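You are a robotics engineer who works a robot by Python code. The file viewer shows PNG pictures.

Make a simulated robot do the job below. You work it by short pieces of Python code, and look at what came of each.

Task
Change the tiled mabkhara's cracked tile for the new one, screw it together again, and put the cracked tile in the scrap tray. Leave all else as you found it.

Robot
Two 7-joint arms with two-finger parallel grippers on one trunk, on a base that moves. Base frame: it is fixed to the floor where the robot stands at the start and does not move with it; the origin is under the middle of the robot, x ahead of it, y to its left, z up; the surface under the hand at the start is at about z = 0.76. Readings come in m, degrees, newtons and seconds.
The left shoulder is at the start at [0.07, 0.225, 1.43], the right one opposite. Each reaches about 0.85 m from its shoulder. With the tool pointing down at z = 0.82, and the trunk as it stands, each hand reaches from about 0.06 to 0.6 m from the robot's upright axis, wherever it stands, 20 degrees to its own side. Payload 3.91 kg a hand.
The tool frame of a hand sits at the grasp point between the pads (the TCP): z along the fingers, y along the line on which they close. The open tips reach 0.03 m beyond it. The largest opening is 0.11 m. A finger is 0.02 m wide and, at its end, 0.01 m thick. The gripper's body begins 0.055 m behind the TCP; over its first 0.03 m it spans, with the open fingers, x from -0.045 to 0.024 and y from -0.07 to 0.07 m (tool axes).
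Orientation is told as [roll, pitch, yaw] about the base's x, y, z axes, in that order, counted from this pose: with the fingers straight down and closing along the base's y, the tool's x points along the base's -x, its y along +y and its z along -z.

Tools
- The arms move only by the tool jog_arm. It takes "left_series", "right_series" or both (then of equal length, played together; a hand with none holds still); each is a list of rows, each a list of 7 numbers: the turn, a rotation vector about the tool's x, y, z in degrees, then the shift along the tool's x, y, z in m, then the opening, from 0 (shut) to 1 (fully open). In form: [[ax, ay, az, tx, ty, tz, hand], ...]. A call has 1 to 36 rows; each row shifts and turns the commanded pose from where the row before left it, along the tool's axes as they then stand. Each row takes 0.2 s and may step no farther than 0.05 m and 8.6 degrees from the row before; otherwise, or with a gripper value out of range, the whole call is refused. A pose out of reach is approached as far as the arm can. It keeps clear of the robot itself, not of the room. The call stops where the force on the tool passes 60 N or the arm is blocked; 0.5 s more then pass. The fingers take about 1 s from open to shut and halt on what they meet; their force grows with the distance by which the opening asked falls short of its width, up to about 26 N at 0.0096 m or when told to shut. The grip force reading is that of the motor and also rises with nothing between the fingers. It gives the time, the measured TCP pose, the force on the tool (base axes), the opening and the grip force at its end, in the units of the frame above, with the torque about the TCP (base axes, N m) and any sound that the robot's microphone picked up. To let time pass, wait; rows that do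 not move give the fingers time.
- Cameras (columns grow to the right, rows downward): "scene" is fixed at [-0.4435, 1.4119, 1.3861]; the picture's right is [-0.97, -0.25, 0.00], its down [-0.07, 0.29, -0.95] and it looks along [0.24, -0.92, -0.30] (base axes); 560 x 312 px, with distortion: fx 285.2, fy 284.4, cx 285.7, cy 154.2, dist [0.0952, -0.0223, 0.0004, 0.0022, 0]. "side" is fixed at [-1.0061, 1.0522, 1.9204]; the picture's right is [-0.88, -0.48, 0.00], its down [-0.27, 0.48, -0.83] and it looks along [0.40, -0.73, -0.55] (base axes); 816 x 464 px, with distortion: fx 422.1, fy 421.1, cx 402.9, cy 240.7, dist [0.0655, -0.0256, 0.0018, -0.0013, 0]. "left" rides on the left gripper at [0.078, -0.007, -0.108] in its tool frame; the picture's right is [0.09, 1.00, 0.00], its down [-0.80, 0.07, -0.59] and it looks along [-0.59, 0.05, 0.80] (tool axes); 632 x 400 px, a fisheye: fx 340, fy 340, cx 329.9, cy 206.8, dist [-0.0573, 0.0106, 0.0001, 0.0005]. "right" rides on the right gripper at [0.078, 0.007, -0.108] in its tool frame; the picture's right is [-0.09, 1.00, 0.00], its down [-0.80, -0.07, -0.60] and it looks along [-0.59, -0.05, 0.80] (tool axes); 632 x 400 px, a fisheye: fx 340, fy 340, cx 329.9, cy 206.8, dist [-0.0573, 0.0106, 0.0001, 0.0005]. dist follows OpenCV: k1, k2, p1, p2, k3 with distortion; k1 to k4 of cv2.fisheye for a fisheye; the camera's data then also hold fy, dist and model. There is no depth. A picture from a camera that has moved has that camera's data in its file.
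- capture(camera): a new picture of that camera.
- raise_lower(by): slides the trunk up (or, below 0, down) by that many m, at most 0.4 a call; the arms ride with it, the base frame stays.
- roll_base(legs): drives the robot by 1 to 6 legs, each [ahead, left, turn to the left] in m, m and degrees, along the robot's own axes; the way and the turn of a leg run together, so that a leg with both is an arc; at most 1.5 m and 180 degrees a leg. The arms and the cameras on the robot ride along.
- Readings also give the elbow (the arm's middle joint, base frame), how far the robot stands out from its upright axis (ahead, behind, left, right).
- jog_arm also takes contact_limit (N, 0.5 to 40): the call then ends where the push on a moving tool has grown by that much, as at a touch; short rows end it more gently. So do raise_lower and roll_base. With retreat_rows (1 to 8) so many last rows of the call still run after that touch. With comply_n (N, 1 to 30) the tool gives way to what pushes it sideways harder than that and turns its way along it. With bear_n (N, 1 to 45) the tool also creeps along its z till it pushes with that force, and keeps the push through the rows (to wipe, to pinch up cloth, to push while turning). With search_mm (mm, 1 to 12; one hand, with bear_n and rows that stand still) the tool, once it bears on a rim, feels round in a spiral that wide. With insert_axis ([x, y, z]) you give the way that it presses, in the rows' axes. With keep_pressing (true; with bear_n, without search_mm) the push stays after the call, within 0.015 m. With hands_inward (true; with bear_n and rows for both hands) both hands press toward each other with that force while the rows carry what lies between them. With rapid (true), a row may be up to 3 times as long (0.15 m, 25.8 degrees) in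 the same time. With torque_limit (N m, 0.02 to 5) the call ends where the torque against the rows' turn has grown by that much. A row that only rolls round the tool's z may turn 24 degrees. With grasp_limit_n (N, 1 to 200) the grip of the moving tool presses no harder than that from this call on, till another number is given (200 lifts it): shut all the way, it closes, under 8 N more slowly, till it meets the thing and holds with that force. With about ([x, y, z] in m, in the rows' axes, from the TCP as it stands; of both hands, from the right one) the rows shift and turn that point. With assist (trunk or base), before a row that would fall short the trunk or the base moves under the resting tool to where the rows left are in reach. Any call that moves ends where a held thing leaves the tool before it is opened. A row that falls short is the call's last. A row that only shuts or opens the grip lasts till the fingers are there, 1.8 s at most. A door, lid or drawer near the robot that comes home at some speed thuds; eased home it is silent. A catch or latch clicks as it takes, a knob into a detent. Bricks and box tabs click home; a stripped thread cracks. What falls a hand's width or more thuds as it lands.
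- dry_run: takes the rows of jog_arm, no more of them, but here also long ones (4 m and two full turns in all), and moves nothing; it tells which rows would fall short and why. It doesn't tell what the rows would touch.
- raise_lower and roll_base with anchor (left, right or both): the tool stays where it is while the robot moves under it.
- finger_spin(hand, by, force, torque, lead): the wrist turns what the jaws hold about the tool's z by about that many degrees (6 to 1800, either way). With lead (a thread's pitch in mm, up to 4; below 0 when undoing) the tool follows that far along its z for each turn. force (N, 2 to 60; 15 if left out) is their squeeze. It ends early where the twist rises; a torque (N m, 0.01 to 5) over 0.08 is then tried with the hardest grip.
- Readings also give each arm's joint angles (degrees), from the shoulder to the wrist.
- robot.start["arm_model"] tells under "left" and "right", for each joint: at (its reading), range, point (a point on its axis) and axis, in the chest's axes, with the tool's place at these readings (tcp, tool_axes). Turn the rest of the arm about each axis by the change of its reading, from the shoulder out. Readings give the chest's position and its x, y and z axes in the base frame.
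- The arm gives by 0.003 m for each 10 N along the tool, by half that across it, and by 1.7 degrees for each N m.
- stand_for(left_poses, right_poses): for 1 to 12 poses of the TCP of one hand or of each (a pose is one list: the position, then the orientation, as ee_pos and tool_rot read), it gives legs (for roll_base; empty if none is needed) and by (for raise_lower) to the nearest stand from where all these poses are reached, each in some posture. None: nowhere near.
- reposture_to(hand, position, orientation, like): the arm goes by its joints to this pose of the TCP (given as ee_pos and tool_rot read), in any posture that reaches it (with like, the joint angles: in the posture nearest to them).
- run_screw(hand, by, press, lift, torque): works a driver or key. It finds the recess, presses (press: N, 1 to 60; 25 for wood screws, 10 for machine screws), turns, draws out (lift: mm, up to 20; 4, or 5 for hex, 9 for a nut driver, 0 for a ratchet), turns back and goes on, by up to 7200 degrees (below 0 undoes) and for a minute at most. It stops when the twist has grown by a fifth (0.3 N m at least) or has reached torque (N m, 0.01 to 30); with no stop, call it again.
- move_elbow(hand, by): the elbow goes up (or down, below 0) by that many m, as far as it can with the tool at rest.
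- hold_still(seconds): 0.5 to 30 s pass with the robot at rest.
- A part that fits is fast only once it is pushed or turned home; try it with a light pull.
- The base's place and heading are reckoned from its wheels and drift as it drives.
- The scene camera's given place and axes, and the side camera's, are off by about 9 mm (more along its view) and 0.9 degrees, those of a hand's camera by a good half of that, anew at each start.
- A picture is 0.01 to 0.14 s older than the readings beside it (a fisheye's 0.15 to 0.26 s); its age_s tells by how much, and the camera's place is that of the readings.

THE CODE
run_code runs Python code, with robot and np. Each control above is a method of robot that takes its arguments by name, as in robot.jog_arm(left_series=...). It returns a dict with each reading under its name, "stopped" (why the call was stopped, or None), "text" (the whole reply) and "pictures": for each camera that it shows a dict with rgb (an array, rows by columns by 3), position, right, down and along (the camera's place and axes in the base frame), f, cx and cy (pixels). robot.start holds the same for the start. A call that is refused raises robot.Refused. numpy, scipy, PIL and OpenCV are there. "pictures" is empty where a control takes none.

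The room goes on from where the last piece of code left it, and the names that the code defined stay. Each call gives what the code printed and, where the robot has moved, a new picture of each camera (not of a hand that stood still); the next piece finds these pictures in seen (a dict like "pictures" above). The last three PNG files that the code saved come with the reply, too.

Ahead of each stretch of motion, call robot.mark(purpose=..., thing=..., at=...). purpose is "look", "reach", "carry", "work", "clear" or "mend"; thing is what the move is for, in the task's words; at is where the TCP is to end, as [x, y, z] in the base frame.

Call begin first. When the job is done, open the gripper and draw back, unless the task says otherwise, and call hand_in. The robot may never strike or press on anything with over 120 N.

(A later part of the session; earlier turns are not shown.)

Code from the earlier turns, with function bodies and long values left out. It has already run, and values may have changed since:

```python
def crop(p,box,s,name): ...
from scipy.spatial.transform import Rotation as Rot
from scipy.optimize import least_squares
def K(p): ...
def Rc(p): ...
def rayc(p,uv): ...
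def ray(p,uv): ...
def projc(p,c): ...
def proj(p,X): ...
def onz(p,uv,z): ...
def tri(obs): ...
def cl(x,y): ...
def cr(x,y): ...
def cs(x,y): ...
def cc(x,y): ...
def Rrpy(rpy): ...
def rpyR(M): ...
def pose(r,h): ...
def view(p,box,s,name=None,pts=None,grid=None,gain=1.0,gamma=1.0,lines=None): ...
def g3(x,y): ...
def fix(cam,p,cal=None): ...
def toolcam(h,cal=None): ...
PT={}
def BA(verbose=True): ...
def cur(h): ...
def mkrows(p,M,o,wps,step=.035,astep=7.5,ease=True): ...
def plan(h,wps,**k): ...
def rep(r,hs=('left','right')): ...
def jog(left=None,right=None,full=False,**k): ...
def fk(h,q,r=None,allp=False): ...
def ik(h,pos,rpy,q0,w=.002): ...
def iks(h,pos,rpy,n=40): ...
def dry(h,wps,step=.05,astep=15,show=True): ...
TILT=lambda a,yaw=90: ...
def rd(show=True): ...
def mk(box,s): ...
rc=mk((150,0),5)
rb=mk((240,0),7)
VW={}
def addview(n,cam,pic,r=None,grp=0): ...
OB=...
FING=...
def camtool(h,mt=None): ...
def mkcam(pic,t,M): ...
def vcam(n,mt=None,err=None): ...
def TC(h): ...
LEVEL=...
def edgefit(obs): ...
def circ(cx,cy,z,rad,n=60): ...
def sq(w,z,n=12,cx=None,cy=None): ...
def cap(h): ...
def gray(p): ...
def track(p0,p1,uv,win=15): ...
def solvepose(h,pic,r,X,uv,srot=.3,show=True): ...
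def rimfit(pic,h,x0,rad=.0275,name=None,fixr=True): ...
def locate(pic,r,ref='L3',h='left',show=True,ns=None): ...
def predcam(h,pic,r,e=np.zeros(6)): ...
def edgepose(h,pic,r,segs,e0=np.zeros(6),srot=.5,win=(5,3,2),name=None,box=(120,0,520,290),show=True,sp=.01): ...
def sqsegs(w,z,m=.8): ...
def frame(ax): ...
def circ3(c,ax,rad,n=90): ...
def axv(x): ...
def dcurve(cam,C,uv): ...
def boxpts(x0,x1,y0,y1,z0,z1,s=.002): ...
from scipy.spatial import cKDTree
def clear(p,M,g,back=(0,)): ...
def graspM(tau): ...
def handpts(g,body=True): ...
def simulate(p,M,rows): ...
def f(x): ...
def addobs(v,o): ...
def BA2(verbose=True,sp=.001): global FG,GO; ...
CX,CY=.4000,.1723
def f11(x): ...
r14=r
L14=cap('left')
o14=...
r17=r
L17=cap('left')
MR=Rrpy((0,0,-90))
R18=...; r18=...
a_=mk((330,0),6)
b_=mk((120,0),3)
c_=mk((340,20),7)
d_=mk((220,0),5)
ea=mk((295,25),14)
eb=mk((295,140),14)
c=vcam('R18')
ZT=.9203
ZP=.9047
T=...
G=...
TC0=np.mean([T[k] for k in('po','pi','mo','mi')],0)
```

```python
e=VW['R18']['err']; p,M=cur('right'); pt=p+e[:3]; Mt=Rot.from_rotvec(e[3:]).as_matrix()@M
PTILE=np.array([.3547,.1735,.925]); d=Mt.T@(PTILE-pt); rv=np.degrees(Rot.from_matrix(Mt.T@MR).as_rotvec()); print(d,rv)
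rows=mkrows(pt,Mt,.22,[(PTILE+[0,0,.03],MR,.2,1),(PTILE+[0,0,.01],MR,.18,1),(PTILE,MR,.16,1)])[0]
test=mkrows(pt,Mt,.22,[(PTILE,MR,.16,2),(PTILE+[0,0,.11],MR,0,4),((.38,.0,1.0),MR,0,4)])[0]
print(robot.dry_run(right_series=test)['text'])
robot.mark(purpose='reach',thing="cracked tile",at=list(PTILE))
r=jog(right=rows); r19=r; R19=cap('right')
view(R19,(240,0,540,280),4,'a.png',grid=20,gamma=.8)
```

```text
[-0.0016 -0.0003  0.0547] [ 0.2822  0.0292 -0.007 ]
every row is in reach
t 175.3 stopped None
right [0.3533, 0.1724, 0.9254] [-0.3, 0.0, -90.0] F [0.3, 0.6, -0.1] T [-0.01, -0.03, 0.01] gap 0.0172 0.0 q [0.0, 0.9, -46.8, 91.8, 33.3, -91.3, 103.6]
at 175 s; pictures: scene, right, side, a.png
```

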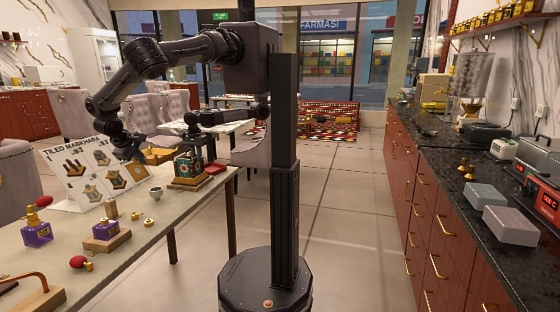

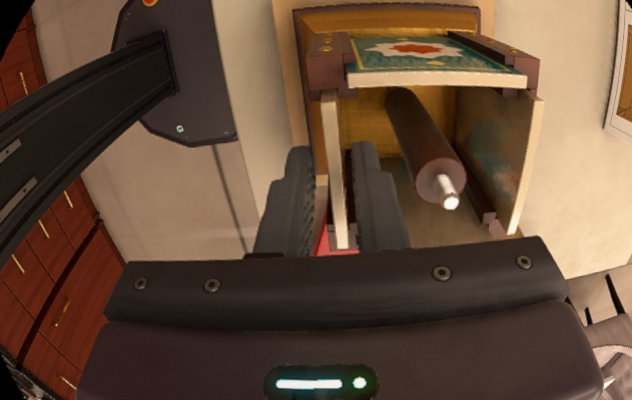

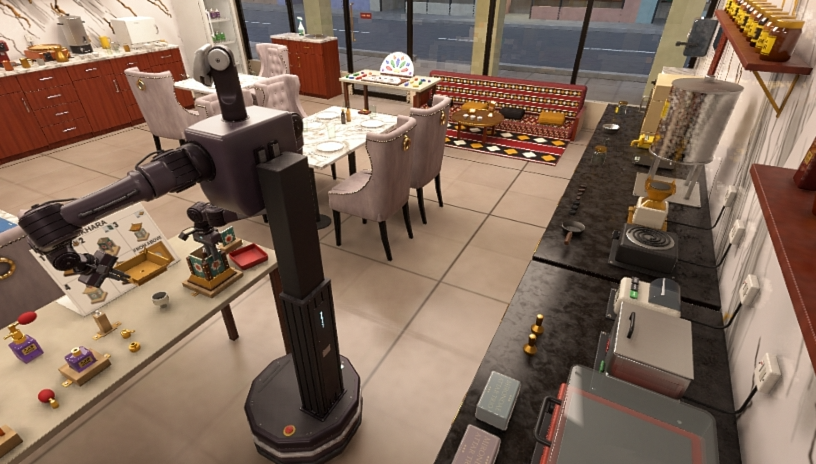

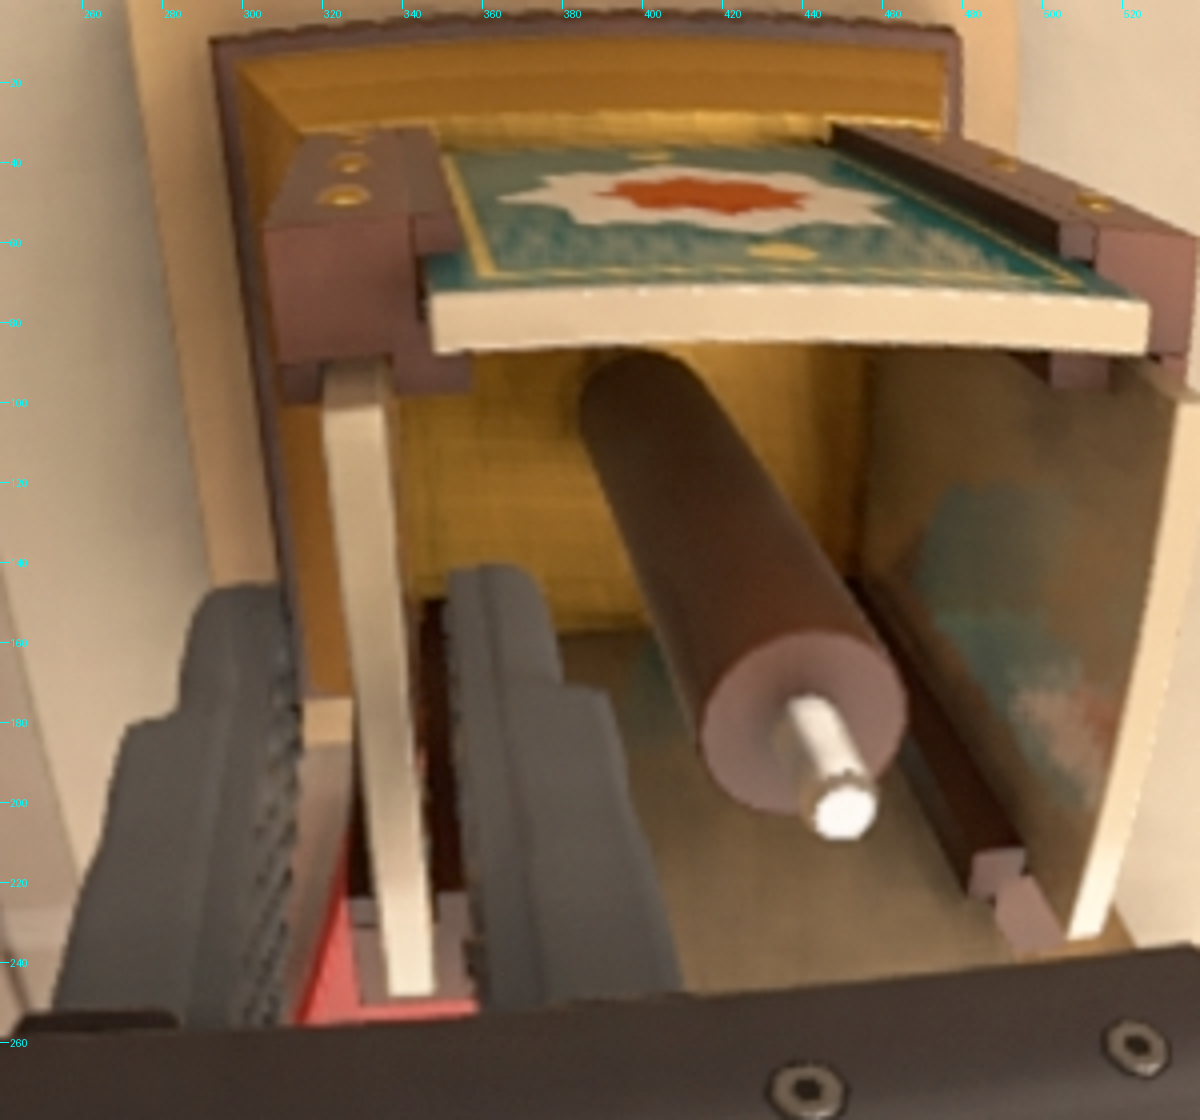

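```python
a_=mk((240,0),4)
o19={'rc_mp':a_(210,40),'rc_pp':a_(958,32),'po_mp':a_(264,229),'ty_o':a_(430,294),'ty_i':a_(434,354),'stud':a_(844,812),'nail1':a_(343,197)}
addview('R19','right',R19,r19,1); addobs('R19',o19)
addobs('R19',{'ct_po':a_(323,403),'ct_pi':a_(384,400),'ct_mo':a_(388,996),'ct_mi':a_(435,994),'ty_o2':a_(1149,301),'ty_i2':a_(1146,353),'tx_i2':a_(1067,938),'tx_o2':a_(1103,937),'g_o':a_(324,364),'g_i':a_(392,360),'lip_out':a_(282,404),'lip_in':a_(474,389),'m_lip_out':a_(349,899),'m_lipi':a_(440,894),'pp_lip':a_(972,852)})
addobs('R18',{'ct_po':ea(355,684),'ct_pi':ea(522,682),'ct_mo':eb(530,722),'ct_mi':eb(674,718),'ty_o2':d_(1275,262),'ty_i2':d_(1275,311),'tx_i2':d_(1258,909),'tx_o2':d_(1296,909),'g_o':ea(350,592),'g_i':ea(540,582),'lip_out':ea(252,708),'lip_in':ea(745,668),'m_lip_out':eb(425,485),'m_lipi':eb(680,465),'pp_lip':d_(1162,831)})
LEVEL[-1]+=['ct_po','ct_pi','ct_mo','ct_mi','ty_o2','ty_i2','tx_i2','tx_o2']; LEVEL.append(['g_o','g_i','lip_out','lip_in','m_lip_out','m_lipi','pp_lip'])
BA2(False)
for n in list(o19)+LEVEL[-2]+LEVEL[-1]: print(n,PT[n],(proj(vcam('R19'),PT[n])[0]-OB[n]['R19']).round(1))
e=VW['R19']['err']; print(e[:3],np.degrees(e[3:]),VW['R18']['err'][:3]); p,M=cur('right'); pt=p+e[:3]; Mt=Rot.from_rotvec(e[3:]).as_matrix()@M
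for n in ('ct_po','ct_pi','ct_mo','ct_mi'): print(n,Mt.T@(PT[n]-pt))
```

```text
rc_mp [0.3299 0.2426 0.7858] [ 0.6 -0.2]
rc_pp [0.47   0.2428 0.7858] [-0.7 -0.5]
po_mp [0.3468 0.2256 0.9042] [-0.1 -0. ]
ty_o [0.3624 0.2209 0.9194] [-0.1 -0.2]
ty_i [0.3624 0.215  0.9192] [ 0.1 -0. ]
stud [0.3992 0.173  0.9361] [-0.1 -0.1]
nail1 [0.3545 0.2259 0.8904] [ 0.1 -0.1]
ty_o [0.3624 0.2209 0.9194] [-0.1 -0.2]
ty_i [0.3624 0.215  0.9192] [ 0.1 -0. ]
ct_po [0.3518 0.2109 0.9191] [-0.2  0.3]
ct_pi [0.3575 0.2106 0.9191] [0.3 0.5]
ct_mo [0.3517 0.1372 0.9192] [-0.2  0.1]
ct_mi [0.3576 0.1369 0.9191] [0.2 0.2]
ty_o2 [0.4353 0.221  0.9191] [0.1 0.1]
ty_i2 [0.4355 0.2153 0.9192] [0.1 0.1]
tx_i2 [0.4409 0.1373 0.9192] [-0.1 -0. ]
tx_o2 [0.4467 0.1368 0.9193] [-0.2 -0.2]
g_o [0.3512 0.2107 0.9046] [-0.3 -0.4]
g_i [0.3584 0.2105 0.9046] [ 0.2 -0.3]
lip_out [0.3466 0.2066 0.9045] [0.1 0. ]
lip_in [0.3664 0.2065 0.9045] [-0.   0.1]
m_lip_out [0.3471 0.1408 0.9045] [-0.  0.]
m_lipi [0.3588 0.1407 0.9046] [ 0.  -0.1]
pp_lip [0.4313 0.1409 0.9045] [0.3 0.1]
[-0.0001  0.0006  0.0007] [ 0.1177  0.0193 -0.0103] [-0.0011  0.0001 -0.0001]
ct_po [ 0.0379 -0.0014  0.0071]
ct_pi [0.0376 0.0044 0.0071]
ct_mo [-0.0358 -0.0014  0.0069]
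ct_mi [-0.0361  0.0045  0.0069]
at 175 s; pictures: none, as the robot has not moved
```

```python
r=jog(right=[[0,0,0,0,.001,0,.11],[0,0,0,0,0,0,0],[0,0,0,0,0,0,0],[0,0,0,0,0,0,0]],full=True); r20=r; R20=cap('right')
view(R20,(240,0,540,280),4,'a.png',grid=20,gamma=.8)
```

```text
t: 176.6
left_ee_pos: [0.3984, 0.4906, 1.0121]
left_tool_rot: [-36.9, 0.1, 0.1]
left_force: [-0.5, 0.0, -1.9]
left_mean force: [-0.12, -0.3, -2.12]
left_torque: [0.18, 0.02, 0.03]
left_finger_gap: 0.0021
left_finger_force: 25.5
left_joint angles: [60.3, 76.7, -91.7, 92.5, -50.1, 27.7, 105.5]
left_elbow: [0.1485, 0.6712, 1.3848]
right_ee_pos: [0.3542, 0.1716, 0.925]
right_tool_rot: [-0.4, -0.1, -90.0]
right_force: [0.1, 0.4, -0.6]
right_mean force: [0.17, 0.19, 0.16]
right_torque: [-0.02, 0.0, 0.0]
right_finger_gap: 0.0053
right_finger_force: 27.0
right_joint angles: [0.1, 0.9, -46.8, 91.7, 33.3, -91.5, 103.6]
right_elbow: [0.0842, -0.056, 1.1268]
right joints allow a turn about the tool's z of: [110.0, -360.0]
trunk travel left (down, up): [-0.924, 0.016]
robot x, y, heading: [-0.0029, 0.1592, 0.2]
stands out: [0.444, 0.265, 0.575, 0.289]
chest position: [0.0046, 0.162, 1.4296]
chest axes: [[1.0, 0.0007, -0.003], [-0.0007, 1.0, -0.0023], [0.003, 0.0023, 1.0]]
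at 177 s; pictures: scene, right, side, a.png
```

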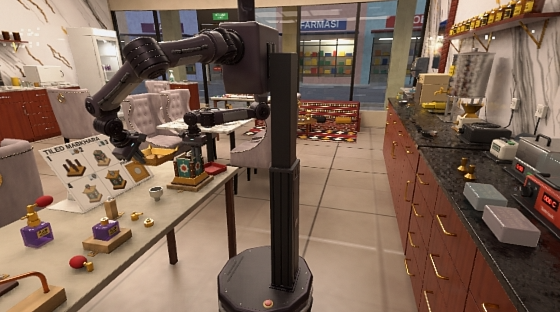

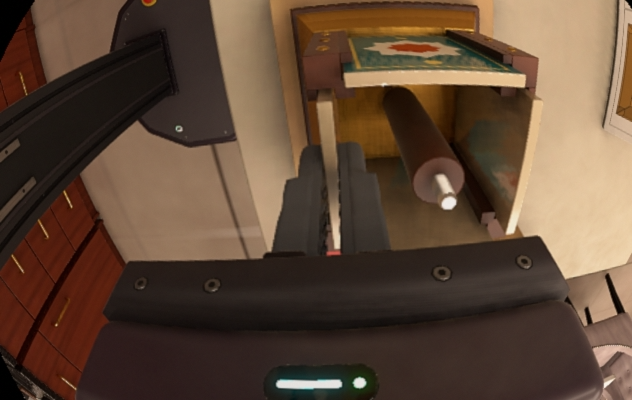

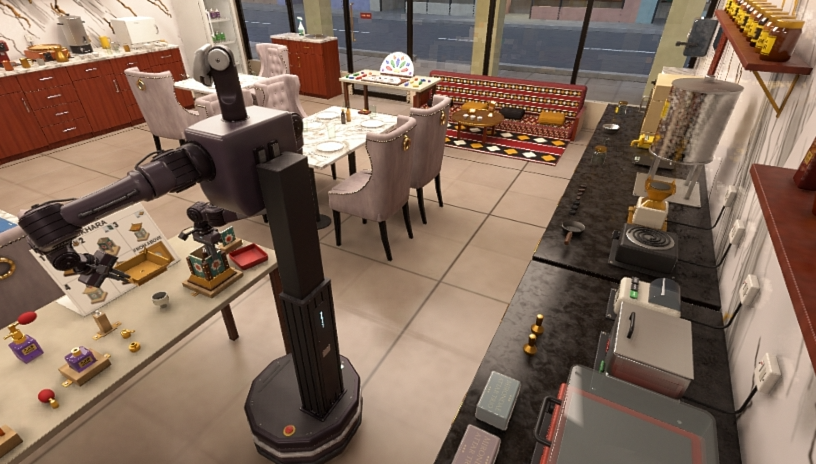

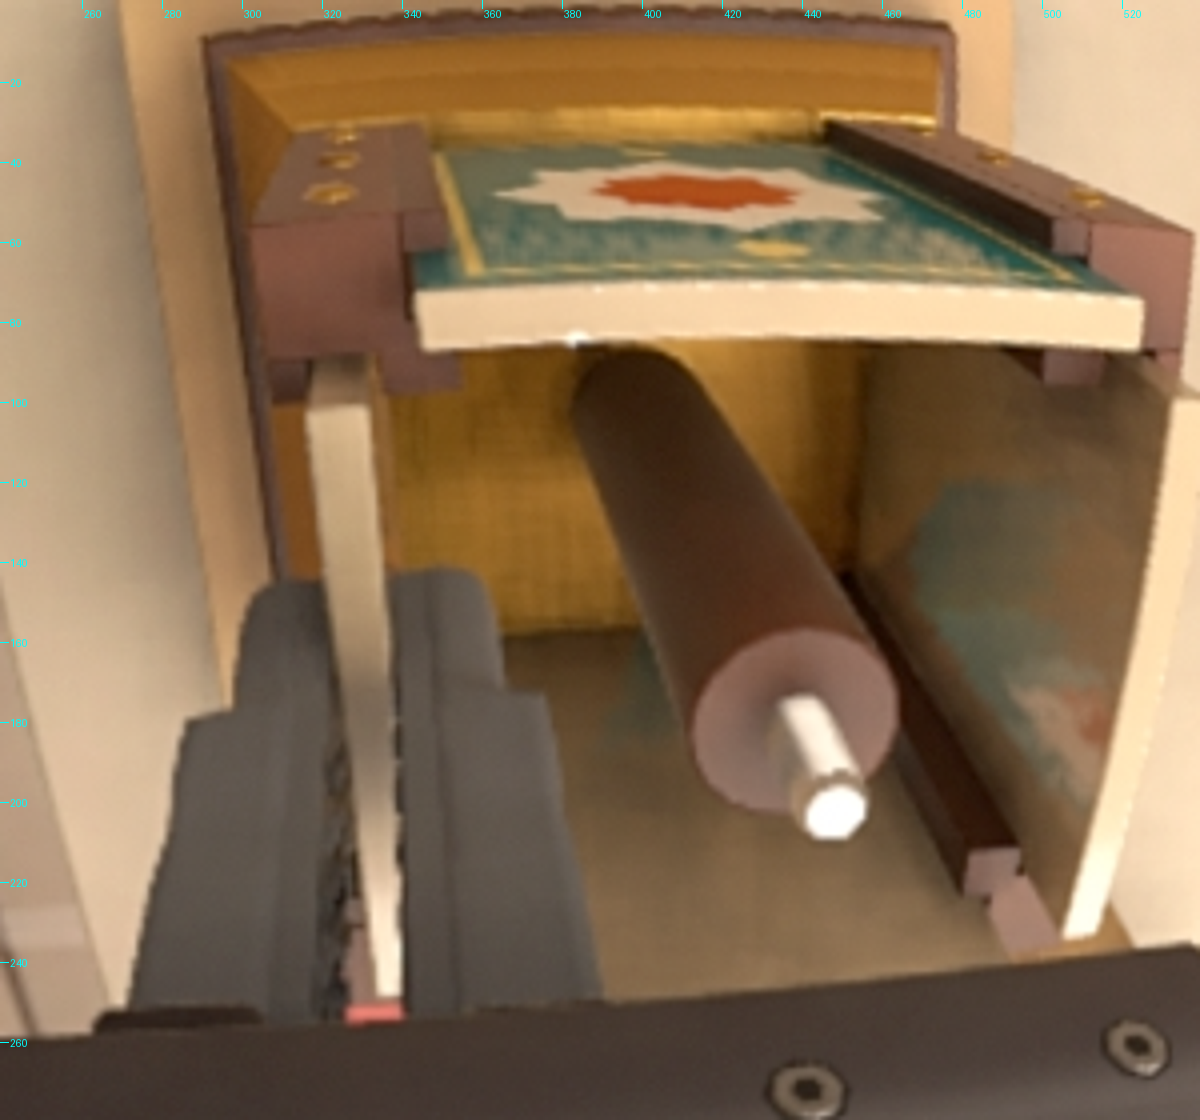

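```python
p,M=cur('right'); u=M.T@np.array([0,0,1.])
robot.mark(purpose='carry',thing="cracked tile",at=[.354,.172,1.03])
r=jog(right=[[0,0,0,*(u*.035),0]]*3,contact_limit=6); r21=r; R21=cap('right')
view(R21,(240,0,540,280),4,'a.png',grid=20,gamma=.8)
view(cap('scene'),(160,115,240,200),12,'b.png',gamma=.8); S21=cap('side'); view(S21,(170,195,265,300),10,'c.png',gamma=.8)
```

```text
t 181.2 stopped None
right [0.3565, 0.1716, 1.0305] [-0.4, -0.2, -90.0] F [-0.4, 0.2, -0.9] T [0.0, 0.01, -0.01] gap 0.0053 26.0 q [8.8, 6.6, -53.3, 106.5, 34.6, -110.0, 109.9]
at 181 s; pictures: scene, right, side, a.png, b.png, c.png
```

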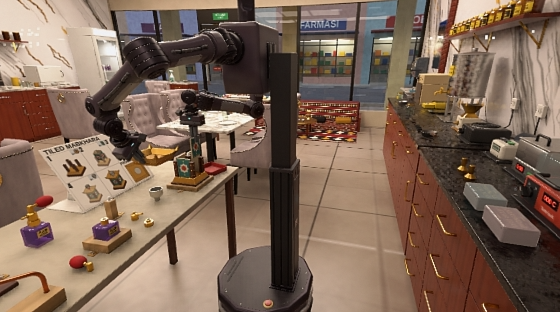

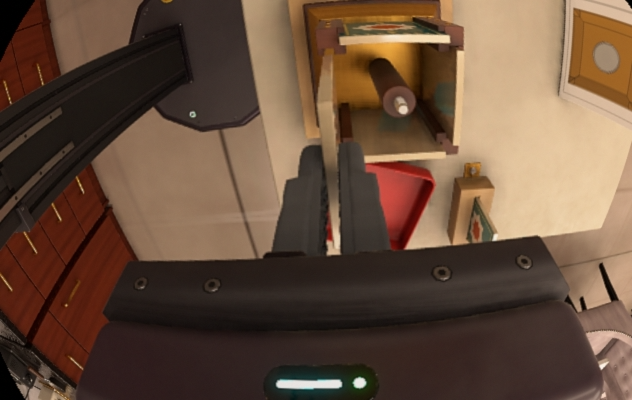

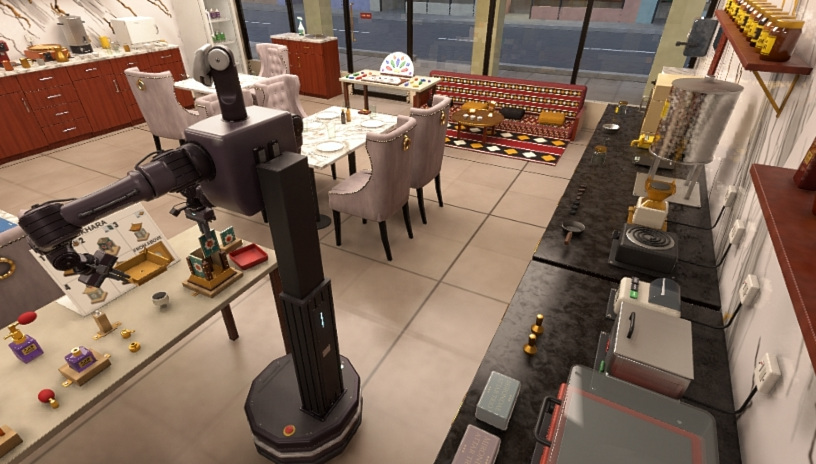

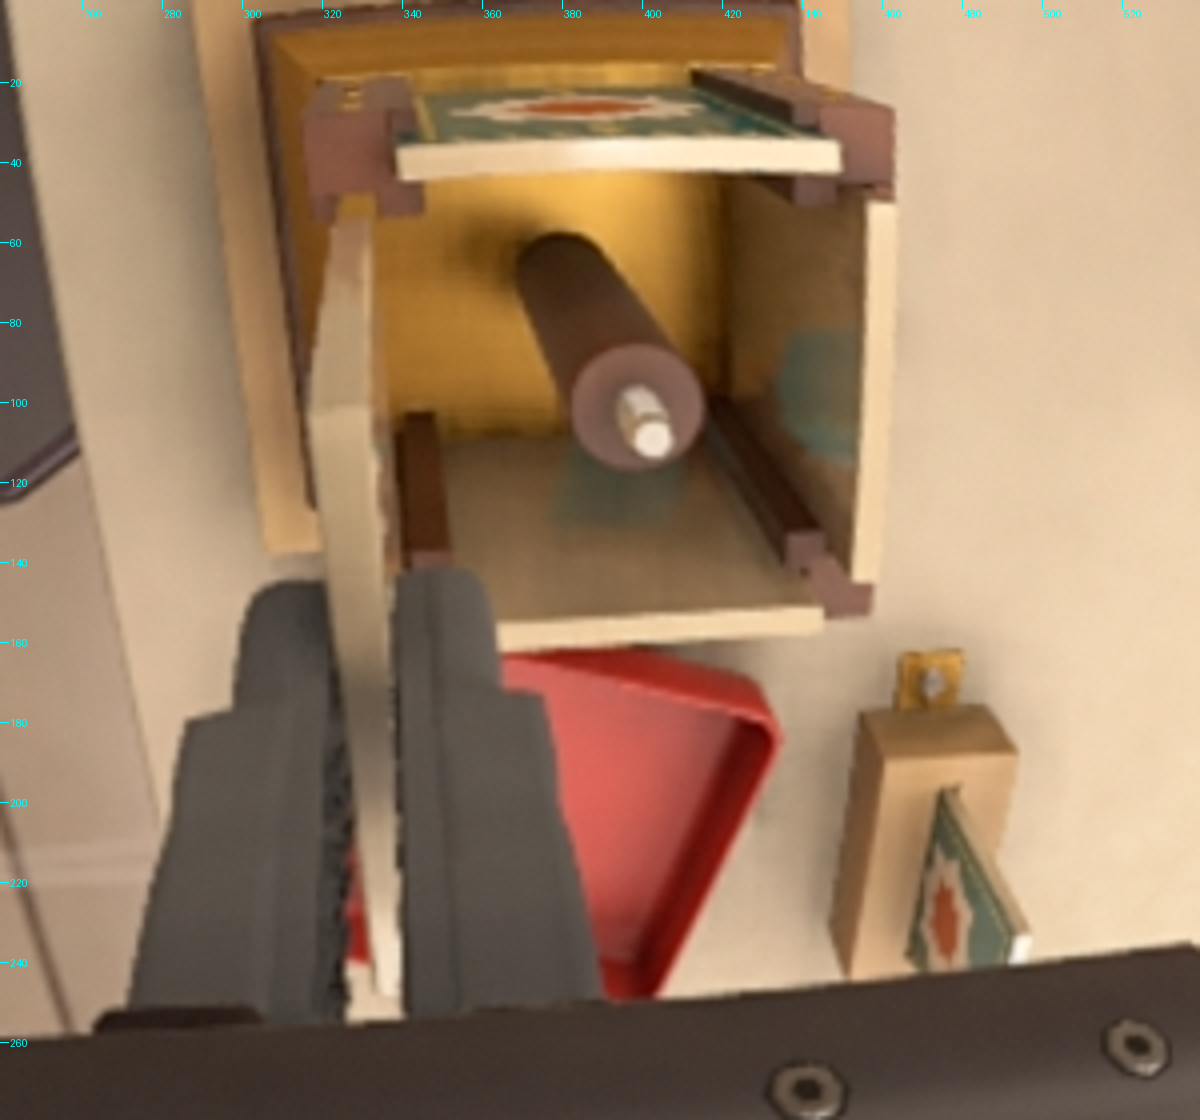

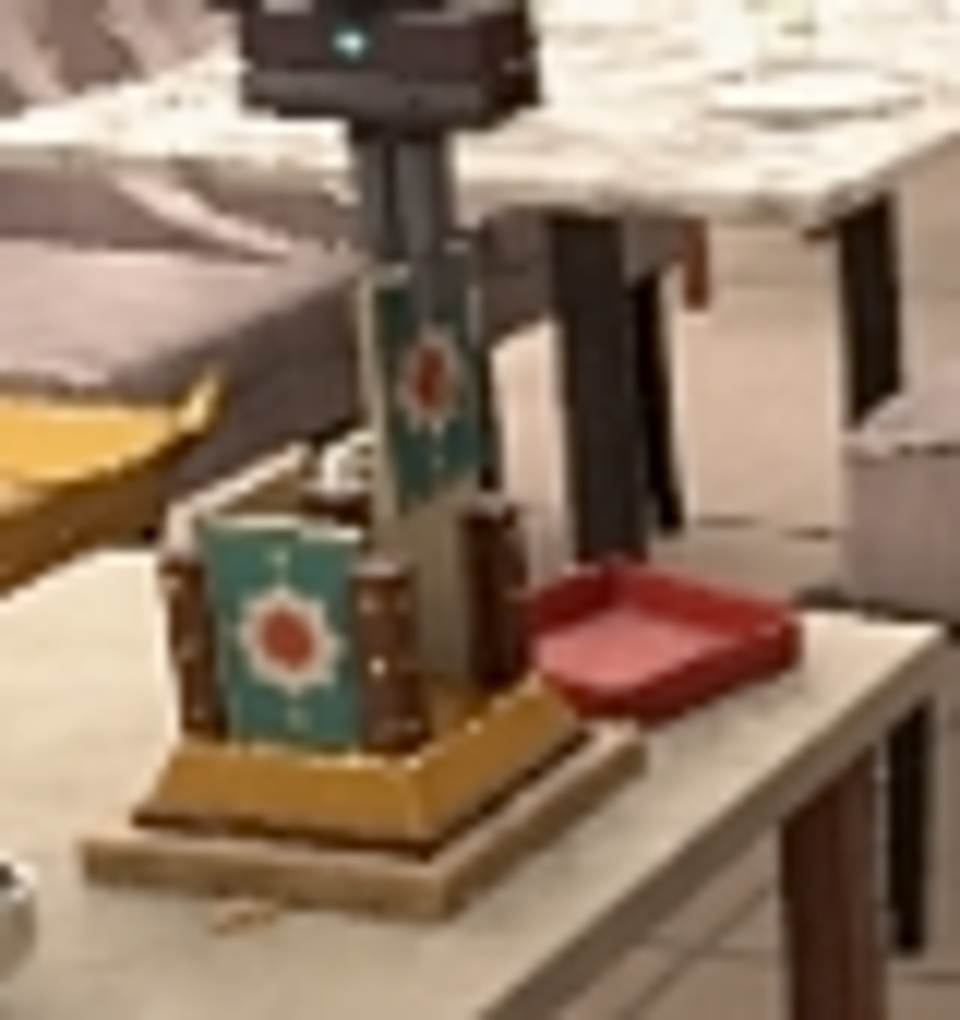

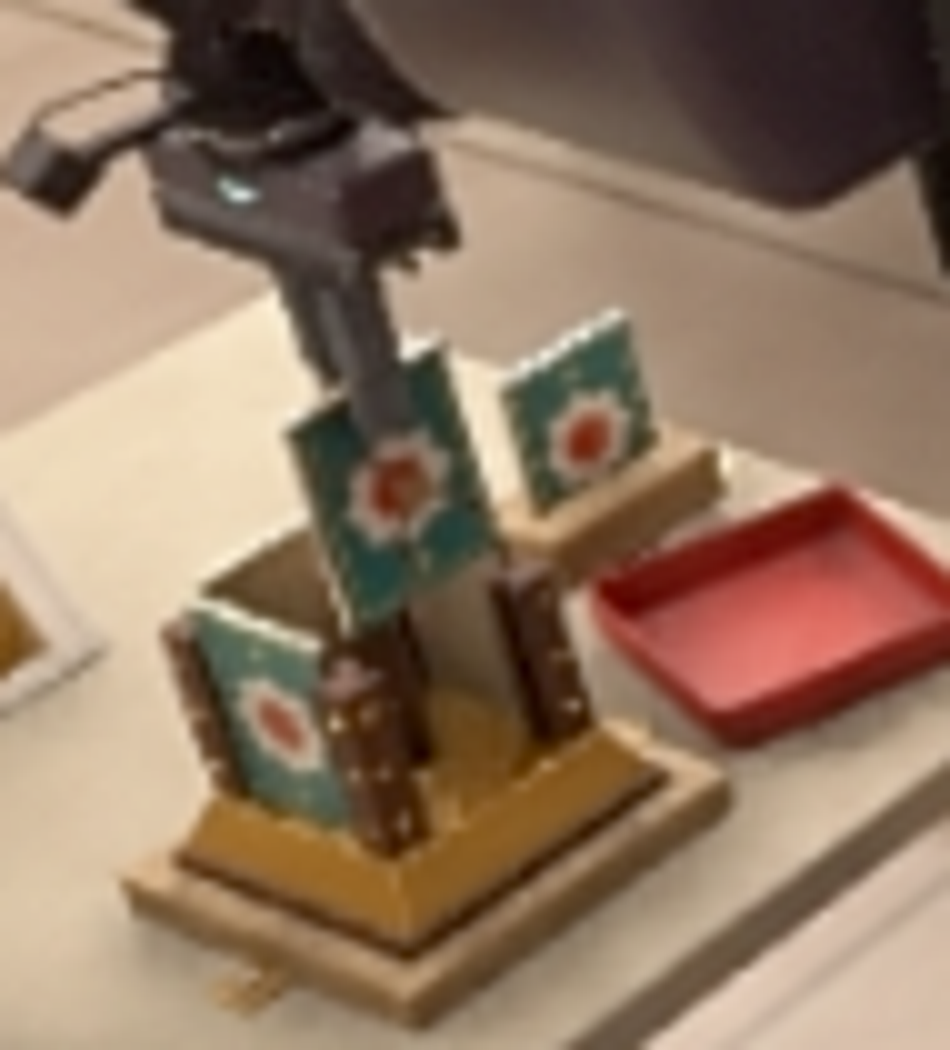

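```python
a_=mk((240,0),4)
o21={'rc_mp':a_(254,22),'po_mp':a_(303,117),'ty_o':a_(396,149),'ty_i':a_(400,182),'ty_o2':a_(840,141),'ty_i2':a_(840,172),'stud':a_(652,439),'tx_i2':a_(851,583),'tx_o2':a_(879,582),'lip_in':a_(424,213),'pp_lip':a_(786,533),'b_mm':a_(267,554),'st_b':a_(884,759),'st_scr2':a_(932,683),'tile_p':a_(1012,936),'tile_bp':a_(938,790)}
e21,c21=solvepose('right',R21,r21,[PT[n] for n in o21],np.array(list(o21.values())))
tc=mkcam(R21,*camtool('right')); o_,d_2=ray(tc,a_(352,217)); print('bottom in tool',o_+d_2*(.0375-o_[0])/d_2[0])
Sc=vcam('S'); s_=mk((170,195),10)
for uv in [(288,430),(440,343),(358,625),(498,545)]:
    o_,d_2=ray(Sc,s_(*uv)); print(o_+d_2*(.352-o_[0])/d_2[0])
b8=mk((120,0),5); a6=mk((90,0),7)
# outer rim edge points: sides +x, -y, +y, -x
E={'+x':[('R0',rb(200,448)),('R0',rb(700,552)),('L8',b8(120,675)),('L8',b8(380,718)),('R1',rc(828,190)),('R1',rc(875,20))],
   '-y':[('R0',rb(96,320)),('R0',rb(148,10)),('L8',b8(30,300)),('L8',b8(31,560)),('R1',rc(300,182)),('R1',rc(720,240)),('L6',a6(68,500))],
   '+y':[('R0',rb(872,470)),('R0',rb(1000,20)),('L6',None)],
   '-x':[('R1',rc(200,110)),('R1',rc(214,10)),('L6',a6(300,278)),('L6',a6(650,288))]}
def f(x):
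    u=np.array([np.cos(x[2]),np.sin(x[2])]); v=np.array([-u[1],u[0]]); r=[]
    for k,l in E.items():
        for vw,uv in l:
            if uv is None: continue
            q=onz(vcam(vw),uv,x[5])[:2]-x[:2]
            r.append({'+x':q@u-x[3],'-x':-q@u-x[3],'+y':q@v-x[4],'-y':-q@v-x[4]}[k])
    return np.array(r)*1000
o=least_squares(f,[.39,-.01,-.3,.06,.06,.785]); TR=o.x; print(TR,np.degrees(TR[2]),o.fun.round(1))
```

```text
right true-reading mm [-2.   0.9 -3.9] deg [-0.09 -0.12  0.05] res [-0.6, -1.5, -0.4, 0.3, 0.3, -0.5, 0.1, -0.2, -0.3, 0.1, 0.1, 0.3, 0.2, 0.4, -0.2, -0.3, -0.3, 0.2, 0.6, -0.1, -0.7, -0.1, 0.5, 0.0, 0.1, 0.2, -0.2, 0.6, 1.0, -0.3, 0.2, 0.1]
bottom in tool [0.0375 0.0001 0.1073]
[0.352  0.2096 1.0199]
[0.352  0.1378 1.0202]
[0.352  0.2069 0.9252]
[0.352  0.1386 0.9225]
[ 0.3868 -0.017  -0.3233  0.07    0.0653  0.7897] -18.52383824530917 [-0.   0.8  0.3  0.7 -1.4 -0.5 -0.7  0.8  0.5 -0.8  0.4  0.4 -0.7  0.2 -0.2 -0.4 -0.1 -0.2  0.7]
at 181 s; pictures: none, as the robot has not moved
```

```python
BODY=np.vstack([sq(.054,z,30) for z in np.arange(.82,.921,.004)]+[sq(w,.92,25) for w in np.arange(.004,.054,.004)]+[sq(.07,z,30) for z in(.78,.79,.8)]+[sq(.062,.81,30),sq(.085,.782,40),circ(CX,CY,.936,.004)])
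uT=np.array([np.cos(TR[2]),np.sin(TR[2]),0]); vT=np.array([-uT[1],uT[0],0]); cT=np.array([TR[0],TR[1],0])
TRW=np.array([cT+uT*a*.068+vT*b*.063+[0,0,z] for z in(.77,.78,.79) for a,b in [(s,t) for s in(-1,1) for t in np.linspace(-1,1,40)]+[(t,s) for s in(-1,1) for t in np.linspace(-1,1,40)]])
BT,TT=cKDTree(BODY),cKDTree(TRW)
CAMB=boxpts(.03,.115,-.025,.04,-.16,-.085,.006); BACKB=boxpts(-.045,.03,-.08,.08,-.115,-.075,.006)
TILEP=boxpts(-.0365,.0375,-.003,.003,.007,.107,.003)
def leanM(th,yaw): return Rot.from_euler('z',yaw+90,degrees=True).as_matrix()@TILT(-th,-90)
def check(h,rows,e=np.zeros(3),tile=True):
    p,M=cur(h)
    for p_,M_,g in simulate(p+e,M,rows):
        H=p_+np.vstack([handpts(max(g,.006)),CAMB,BACKB])@M_.T; Tt=p_+TILEP@M_.T
        ont=H[H[:,0]>.26]
        print(p_,'hand-body %.0f hand-tray %.0f hand-table %.0f'%(BT.query(H)[0].min()*1e3,TT.query(H)[0].min()*1e3,(ont[:,2].min()-.7605)*1e3),'tile-body %.0f tile-tray %.0f tile z %.3f'%(BT.query(Tt)[0].min()*1e3,TT.query(Tt)[0].min()*1e3,Tt[:,2].min()) if tile else '')
YW=-104; ML=leanM(56,YW); fw=Rot.from_euler('z',YW+90,degrees=True).apply([1,0,0])
edge=cT-vT*.006+fw*.048+[0,0,.7665]; PL=edge-ML[:,2]*.107; print(PL,rpyR(ML))
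p,M=cur('right')
wps=[(p+[-.003,-.02,.008],None,0,1),((.352,.06,1.03),leanM(8,-92),0,3),((.345,.0,.97),leanM(28,-98),0,3),(PL+[0,0,.06],leanM(50,YW),0,4),(PL+[0,0,.018],ML,0,2)]
rows=plan('right',wps); check('right',rows+[[0,0,0,*(ML.T@[0,0,-.018]),0]],e21[:3]); print(max(np.linalg.norm(x[:3]) for x in rows),robot.dry_run(right_series=rows+[[0,0,0,*(ML.T@[0,0,-.022]),0],[0,0,0,0,0,-.04,.2]])['text'])
```

```text
[ 0.3454 -0.0129  0.8263] [  56.   -0. -104.]
[0.3515 0.1525 1.0346] hand-body 76 hand-tray 228 hand-table 244 tile-body 7 tile-tray 147 tile z 0.927
[0.351  0.122  1.0317] hand-body 81 hand-tray 217 hand-table 241 tile-body 5 tile-tray 137 tile z 0.925
[0.3505 0.0915 1.0289] hand-body 80 hand-tray 209 hand-table 237 tile-body 2 tile-tray 132 tile z 0.922
[0.35   0.0609 1.0261] hand-body 88 hand-tray 205 hand-table 234 tile-body 20 tile-tray 130 tile z 0.920
[0.3477 0.0409 1.0061] hand-body 86 hand-tray 184 hand-table 213 tile-body 42 tile-tray 112 tile z 0.902
[0.3454 0.0209 0.9861] hand-body 94 hand-tray 164 hand-table 193 tile-body 63 tile-tray 95 tile z 0.885
[0.343  0.0009 0.9661] hand-body 109 hand-tray 145 hand-table 173 tile-body 83 tile-tray 81 tile z 0.870
[ 0.3431 -0.0023  0.9451] hand-body 96 hand-tray 126 hand-table 153 tile-body 85 tile-tray 66 tile z 0.854
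[ 0.3432 -0.0055  0.9242] hand-body 75 hand-tray 108 hand-table 132 tile-body 87 tile-tray 53 tile z 0.839
[ 0.3433 -0.0087  0.9033] hand-body 56 hand-tray 90 hand-table 113 tile-body 87 tile-tray 42 tile z 0.825
[ 0.3434 -0.0119  0.8824] hand-body 41 hand-tray 75 hand-table 93 tile-body 87 tile-tray 32 tile z 0.811
[ 0.3434 -0.0119  0.8614] hand-body 29 hand-tray 59 hand-table 73 tile-body 83 tile-tray 23 tile z 0.795
[ 0.3434 -0.0119  0.8404] hand-body 23 hand-tray 39 hand-table 48 tile-body 78 tile-tray 18 tile z 0.778
[ 0.3434 -0.0119  0.8224] hand-body 23 hand-tray 24 hand-table 30 tile-body 72 tile-tray 18 tile z 0.760
6.957279546277573 every row is in reach
at 181 s; pictures: scene, side
```

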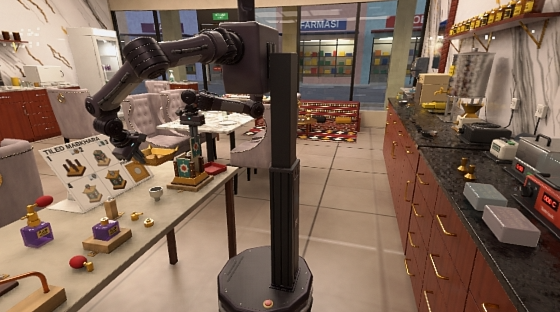

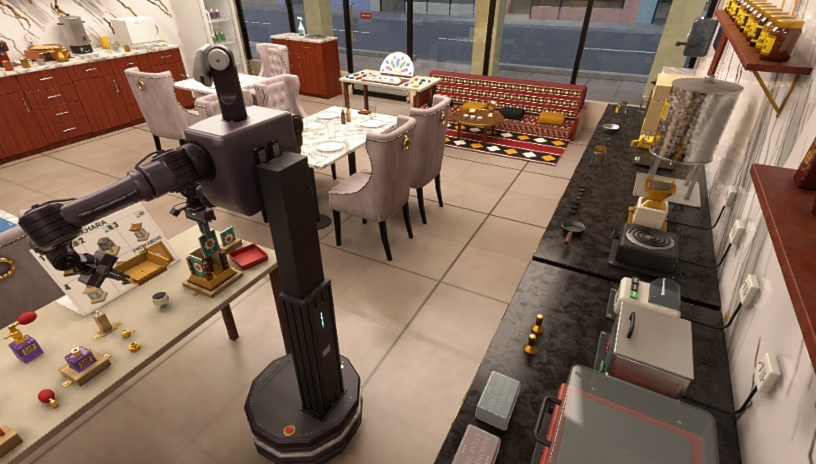

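```python
wps=[(p+[-.010,-.012,.007],None,0,1),((.336,.06,1.032),leanM(5,-92),0,3),((.343,.0,.97),leanM(26,-98),0,3),(PL+[0,0,.06],leanM(50,YW),0,4),(PL+[0,0,.018],ML,0,2)]
rows=plan('right',wps); check('right',rows[:5],e21[:3]); t=robot.dry_run(right_series=rows)['text']; print(t,max(np.linalg.norm(x[:3]) for x in rows))
if t.startswith('every'):
    robot.mark(purpose='carry',thing="cracked tile",at=list(PL))
    r=jog(right=rows)
    if r['stopped'] is None:
        dn=ML.T@[0,0,-1.]
        r=jog(right=[[0,0,0,*(dn*.008),0]]+[[0,0,0,*(dn*.002),0]]*8,contact_limit=2.5); r22=r
        view(cap('side'),(190,205,290,300),10,'c.png',gamma=.8)
```

```text
[0.3445 0.1605 1.0336] hand-body 78 hand-tray 230 hand-table 243 tile-body 6 tile-tray 149 tile z 0.926
[0.341  0.1273 1.0317] hand-body 82 hand-tray 218 hand-table 241 tile-body 5 tile-tray 137 tile z 0.925
[0.3375 0.0941 1.0299] hand-body 81 hand-tray 211 hand-table 239 tile-body 3 tile-tray 133 tile z 0.923
[0.334  0.0609 1.0281] hand-body 92 hand-tray 208 hand-table 237 tile-body 20 tile-tray 131 tile z 0.921
[0.3364 0.0409 1.0074] hand-body 88 hand-tray 185 hand-table 215 tile-body 41 tile-tray 112 tile z 0.902
every row is in reach 7.277026351962932
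t 184.4 stopped None
right [0.3454, -0.0148, 0.8448] [55.9, 0.1, -104.1] F [-0.6, 0.4, -1.7] T [0.01, 0.06, -0.01] gap 0.0053 26.1 q [-23.6, 15.4, -41.1, 84.5, 48.7, -10.0, 115.7]
t 186.6 stopped stopped in row 8 (right hand): the force on the tool changed by as much as was asked; the commanded pose now lies on the row's line, as far along as the tool got
right [0.3443, -0.011, 0.828] [56.0, -0.1, -104.1] F [0.8, 0.2, -0.8] T [-0.07, -0.03, -0.03] gap 0.0053 25.9 q [-22.3, 13.3, -40.8, 79.4, 48.0, -7.6, 117.1]
at 187 s; pictures: scene, right, side, c.png
```

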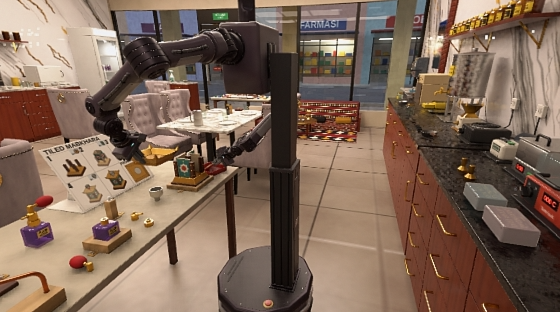

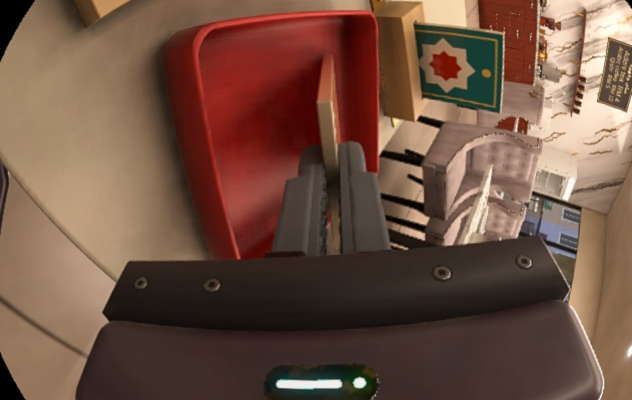

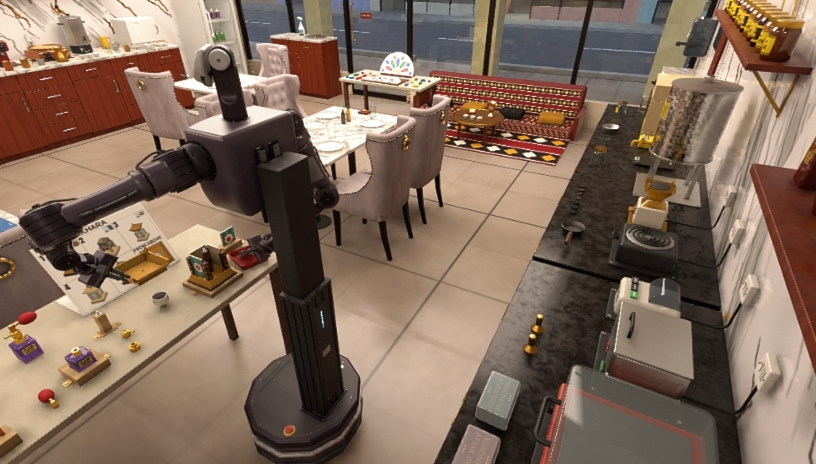

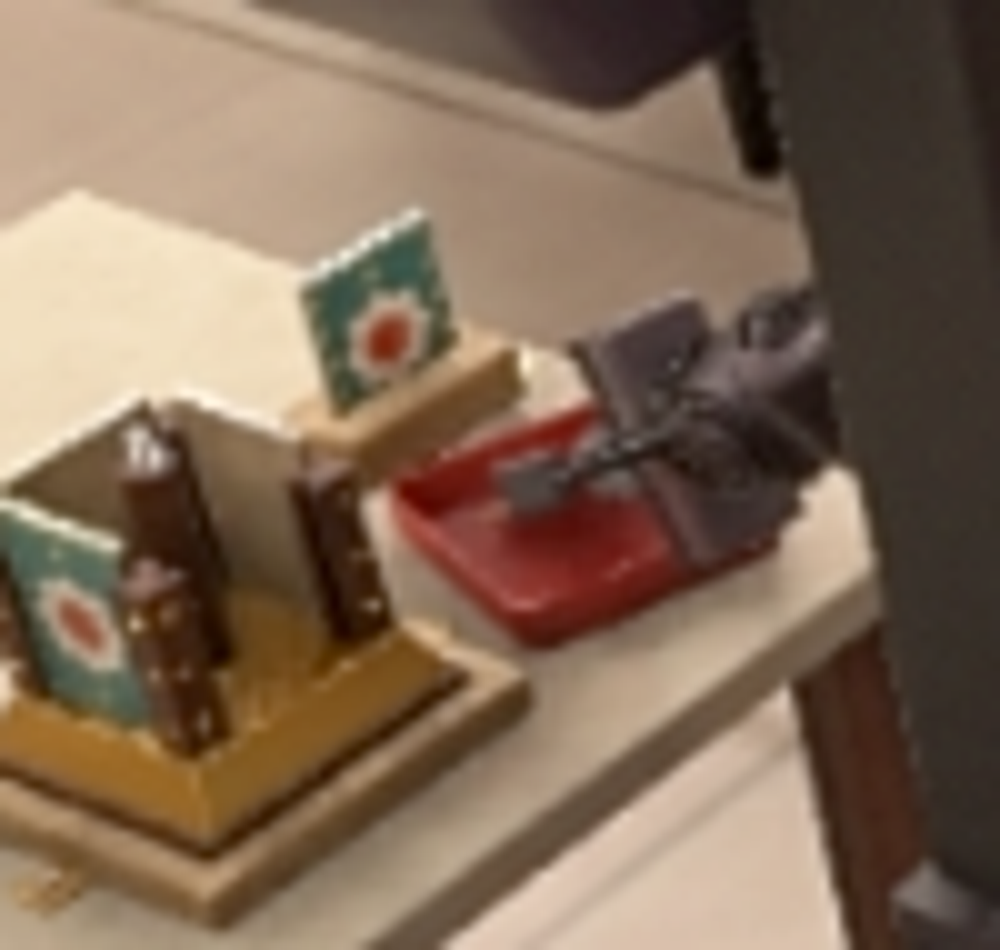

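```python
R22=seen['right']
p,M=cur('right'); MN=Rrpy((0,0,-90.4)); PN=np.array([.5304,-.0425,.8743])
rel=[[0,0,0,0,0,0,.1],[0,0,0,0,0,0,.26]]+[[0,0,0,0,-.001,-.009,.26]]*4
p2,M2,_=simulate(p,M,rel)[-1]
go=mkrows(p2,M2,.26,[(p2+[0,0,.04]-M2[:,2]*.01,leanM(50,-102),.26,2),((.45,-.035,.945),leanM(16,-94),.24,5),((.52,-.042,.935),leanM(3,-91),.22,2),(PN+[0,0,.045],MN,.22,1)])[0]
check('right',rel+go,tile=False); t=robot.dry_run(right_series=rel+go)['text']; print(t,max(np.linalg.norm(x[:3]) for x in go))
robot.mark(purpose='clear',thing="cracked tile",at=list(p2))
r=jog(right=rel,full=True)
view(cap('right'),(140,0,440,280),3,'a.png',gamma=.7)
```

```text
[ 0.3443 -0.011   0.828 ] hand-body 21 hand-tray 26 hand-table 36 
[ 0.3443 -0.011   0.828 ] hand-body 21 hand-tray 17 hand-table 31 
[ 0.3365 -0.009   0.8322] hand-body 28 hand-tray 18 hand-table 35 
[ 0.3287 -0.0071  0.8364] hand-body 36 hand-tray 20 hand-table 39 
[ 0.321  -0.0051  0.8406] hand-body 44 hand-tray 19 hand-table 44 
[ 0.3132 -0.0032  0.8448] hand-body 52 hand-tray 19 hand-table 48 
[ 0.3092 -0.0021  0.8676] hand-body 62 hand-tray 41 hand-table 70 
[ 0.3052 -0.0011  0.8904] hand-body 78 hand-tray 63 hand-table 92 
[ 0.3341 -0.0079  0.9013] hand-body 64 hand-tray 75 hand-table 103 
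[ 0.3631 -0.0147  0.9122] hand-body 57 hand-tray 94 hand-table 114 
[ 0.3921 -0.0215  0.9232] hand-body 66 hand-tray 108 hand-table 125 
[ 0.421  -0.0282  0.9341] hand-body 86 hand-tray 114 hand-table 137 
[ 0.45  -0.035  0.945] hand-body 106 hand-tray 121 hand-table 149 
[ 0.485  -0.0385  0.94  ] hand-body 107 hand-tray 117 hand-table 146 
[ 0.52  -0.042  0.935] hand-body 115 hand-tray 122 hand-table 143 
[ 0.5304 -0.0425  0.9193] hand-body 109 hand-tray 112 hand-table 129 
every row is in reach 6.980287147384795
t: 188.8
left_ee_pos: [0.3981, 0.4906, 1.0122]
left_tool_rot: [-36.9, 0.1, 0.1]
left_force: [0.7, -1.3, -2.4]
left_torque: [0.15, 0.0, -0.01]
left_finger_gap: 0.0021
left_finger_force: 25.6
left_joint angles: [60.4, 76.5, -91.7, 92.2, -50.2, 27.9, 105.4]
left_elbow: [0.1455, 0.6703, 1.3827]
right_ee_pos: [0.3128, -0.0035, 0.8449]
right_tool_rot: [55.9, 0.2, -104.1]
right_force: [-1.1, 0.0, 0.4]
right_torque: [-0.01, -0.02, 0.0]
right_finger_gap: 0.0279
right_finger_force: 0.1
right_joint angles: [-27.5, 14.5, -41.9, 85.4, 50.9, -6.8, 114.9]
right_elbow: [-0.056, -0.1283, 1.1616]
right joints allow a turn about the tool's z of: [80.0, -320.0]
trunk travel left (down, up): [-0.924, 0.016]
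robot x, y, heading: [-0.0029, 0.1592, 0.2]
stands out: [0.443, 0.265, 0.574, 0.362]
chest position: [0.0031, 0.1622, 1.4288]
chest axes: [[1.0, 0.0007, -0.0019], [-0.0007, 1.0, -0.0017], [0.0019, 0.0017, 1.0]]
at 189 s; pictures: scene, right, side, a.png
```

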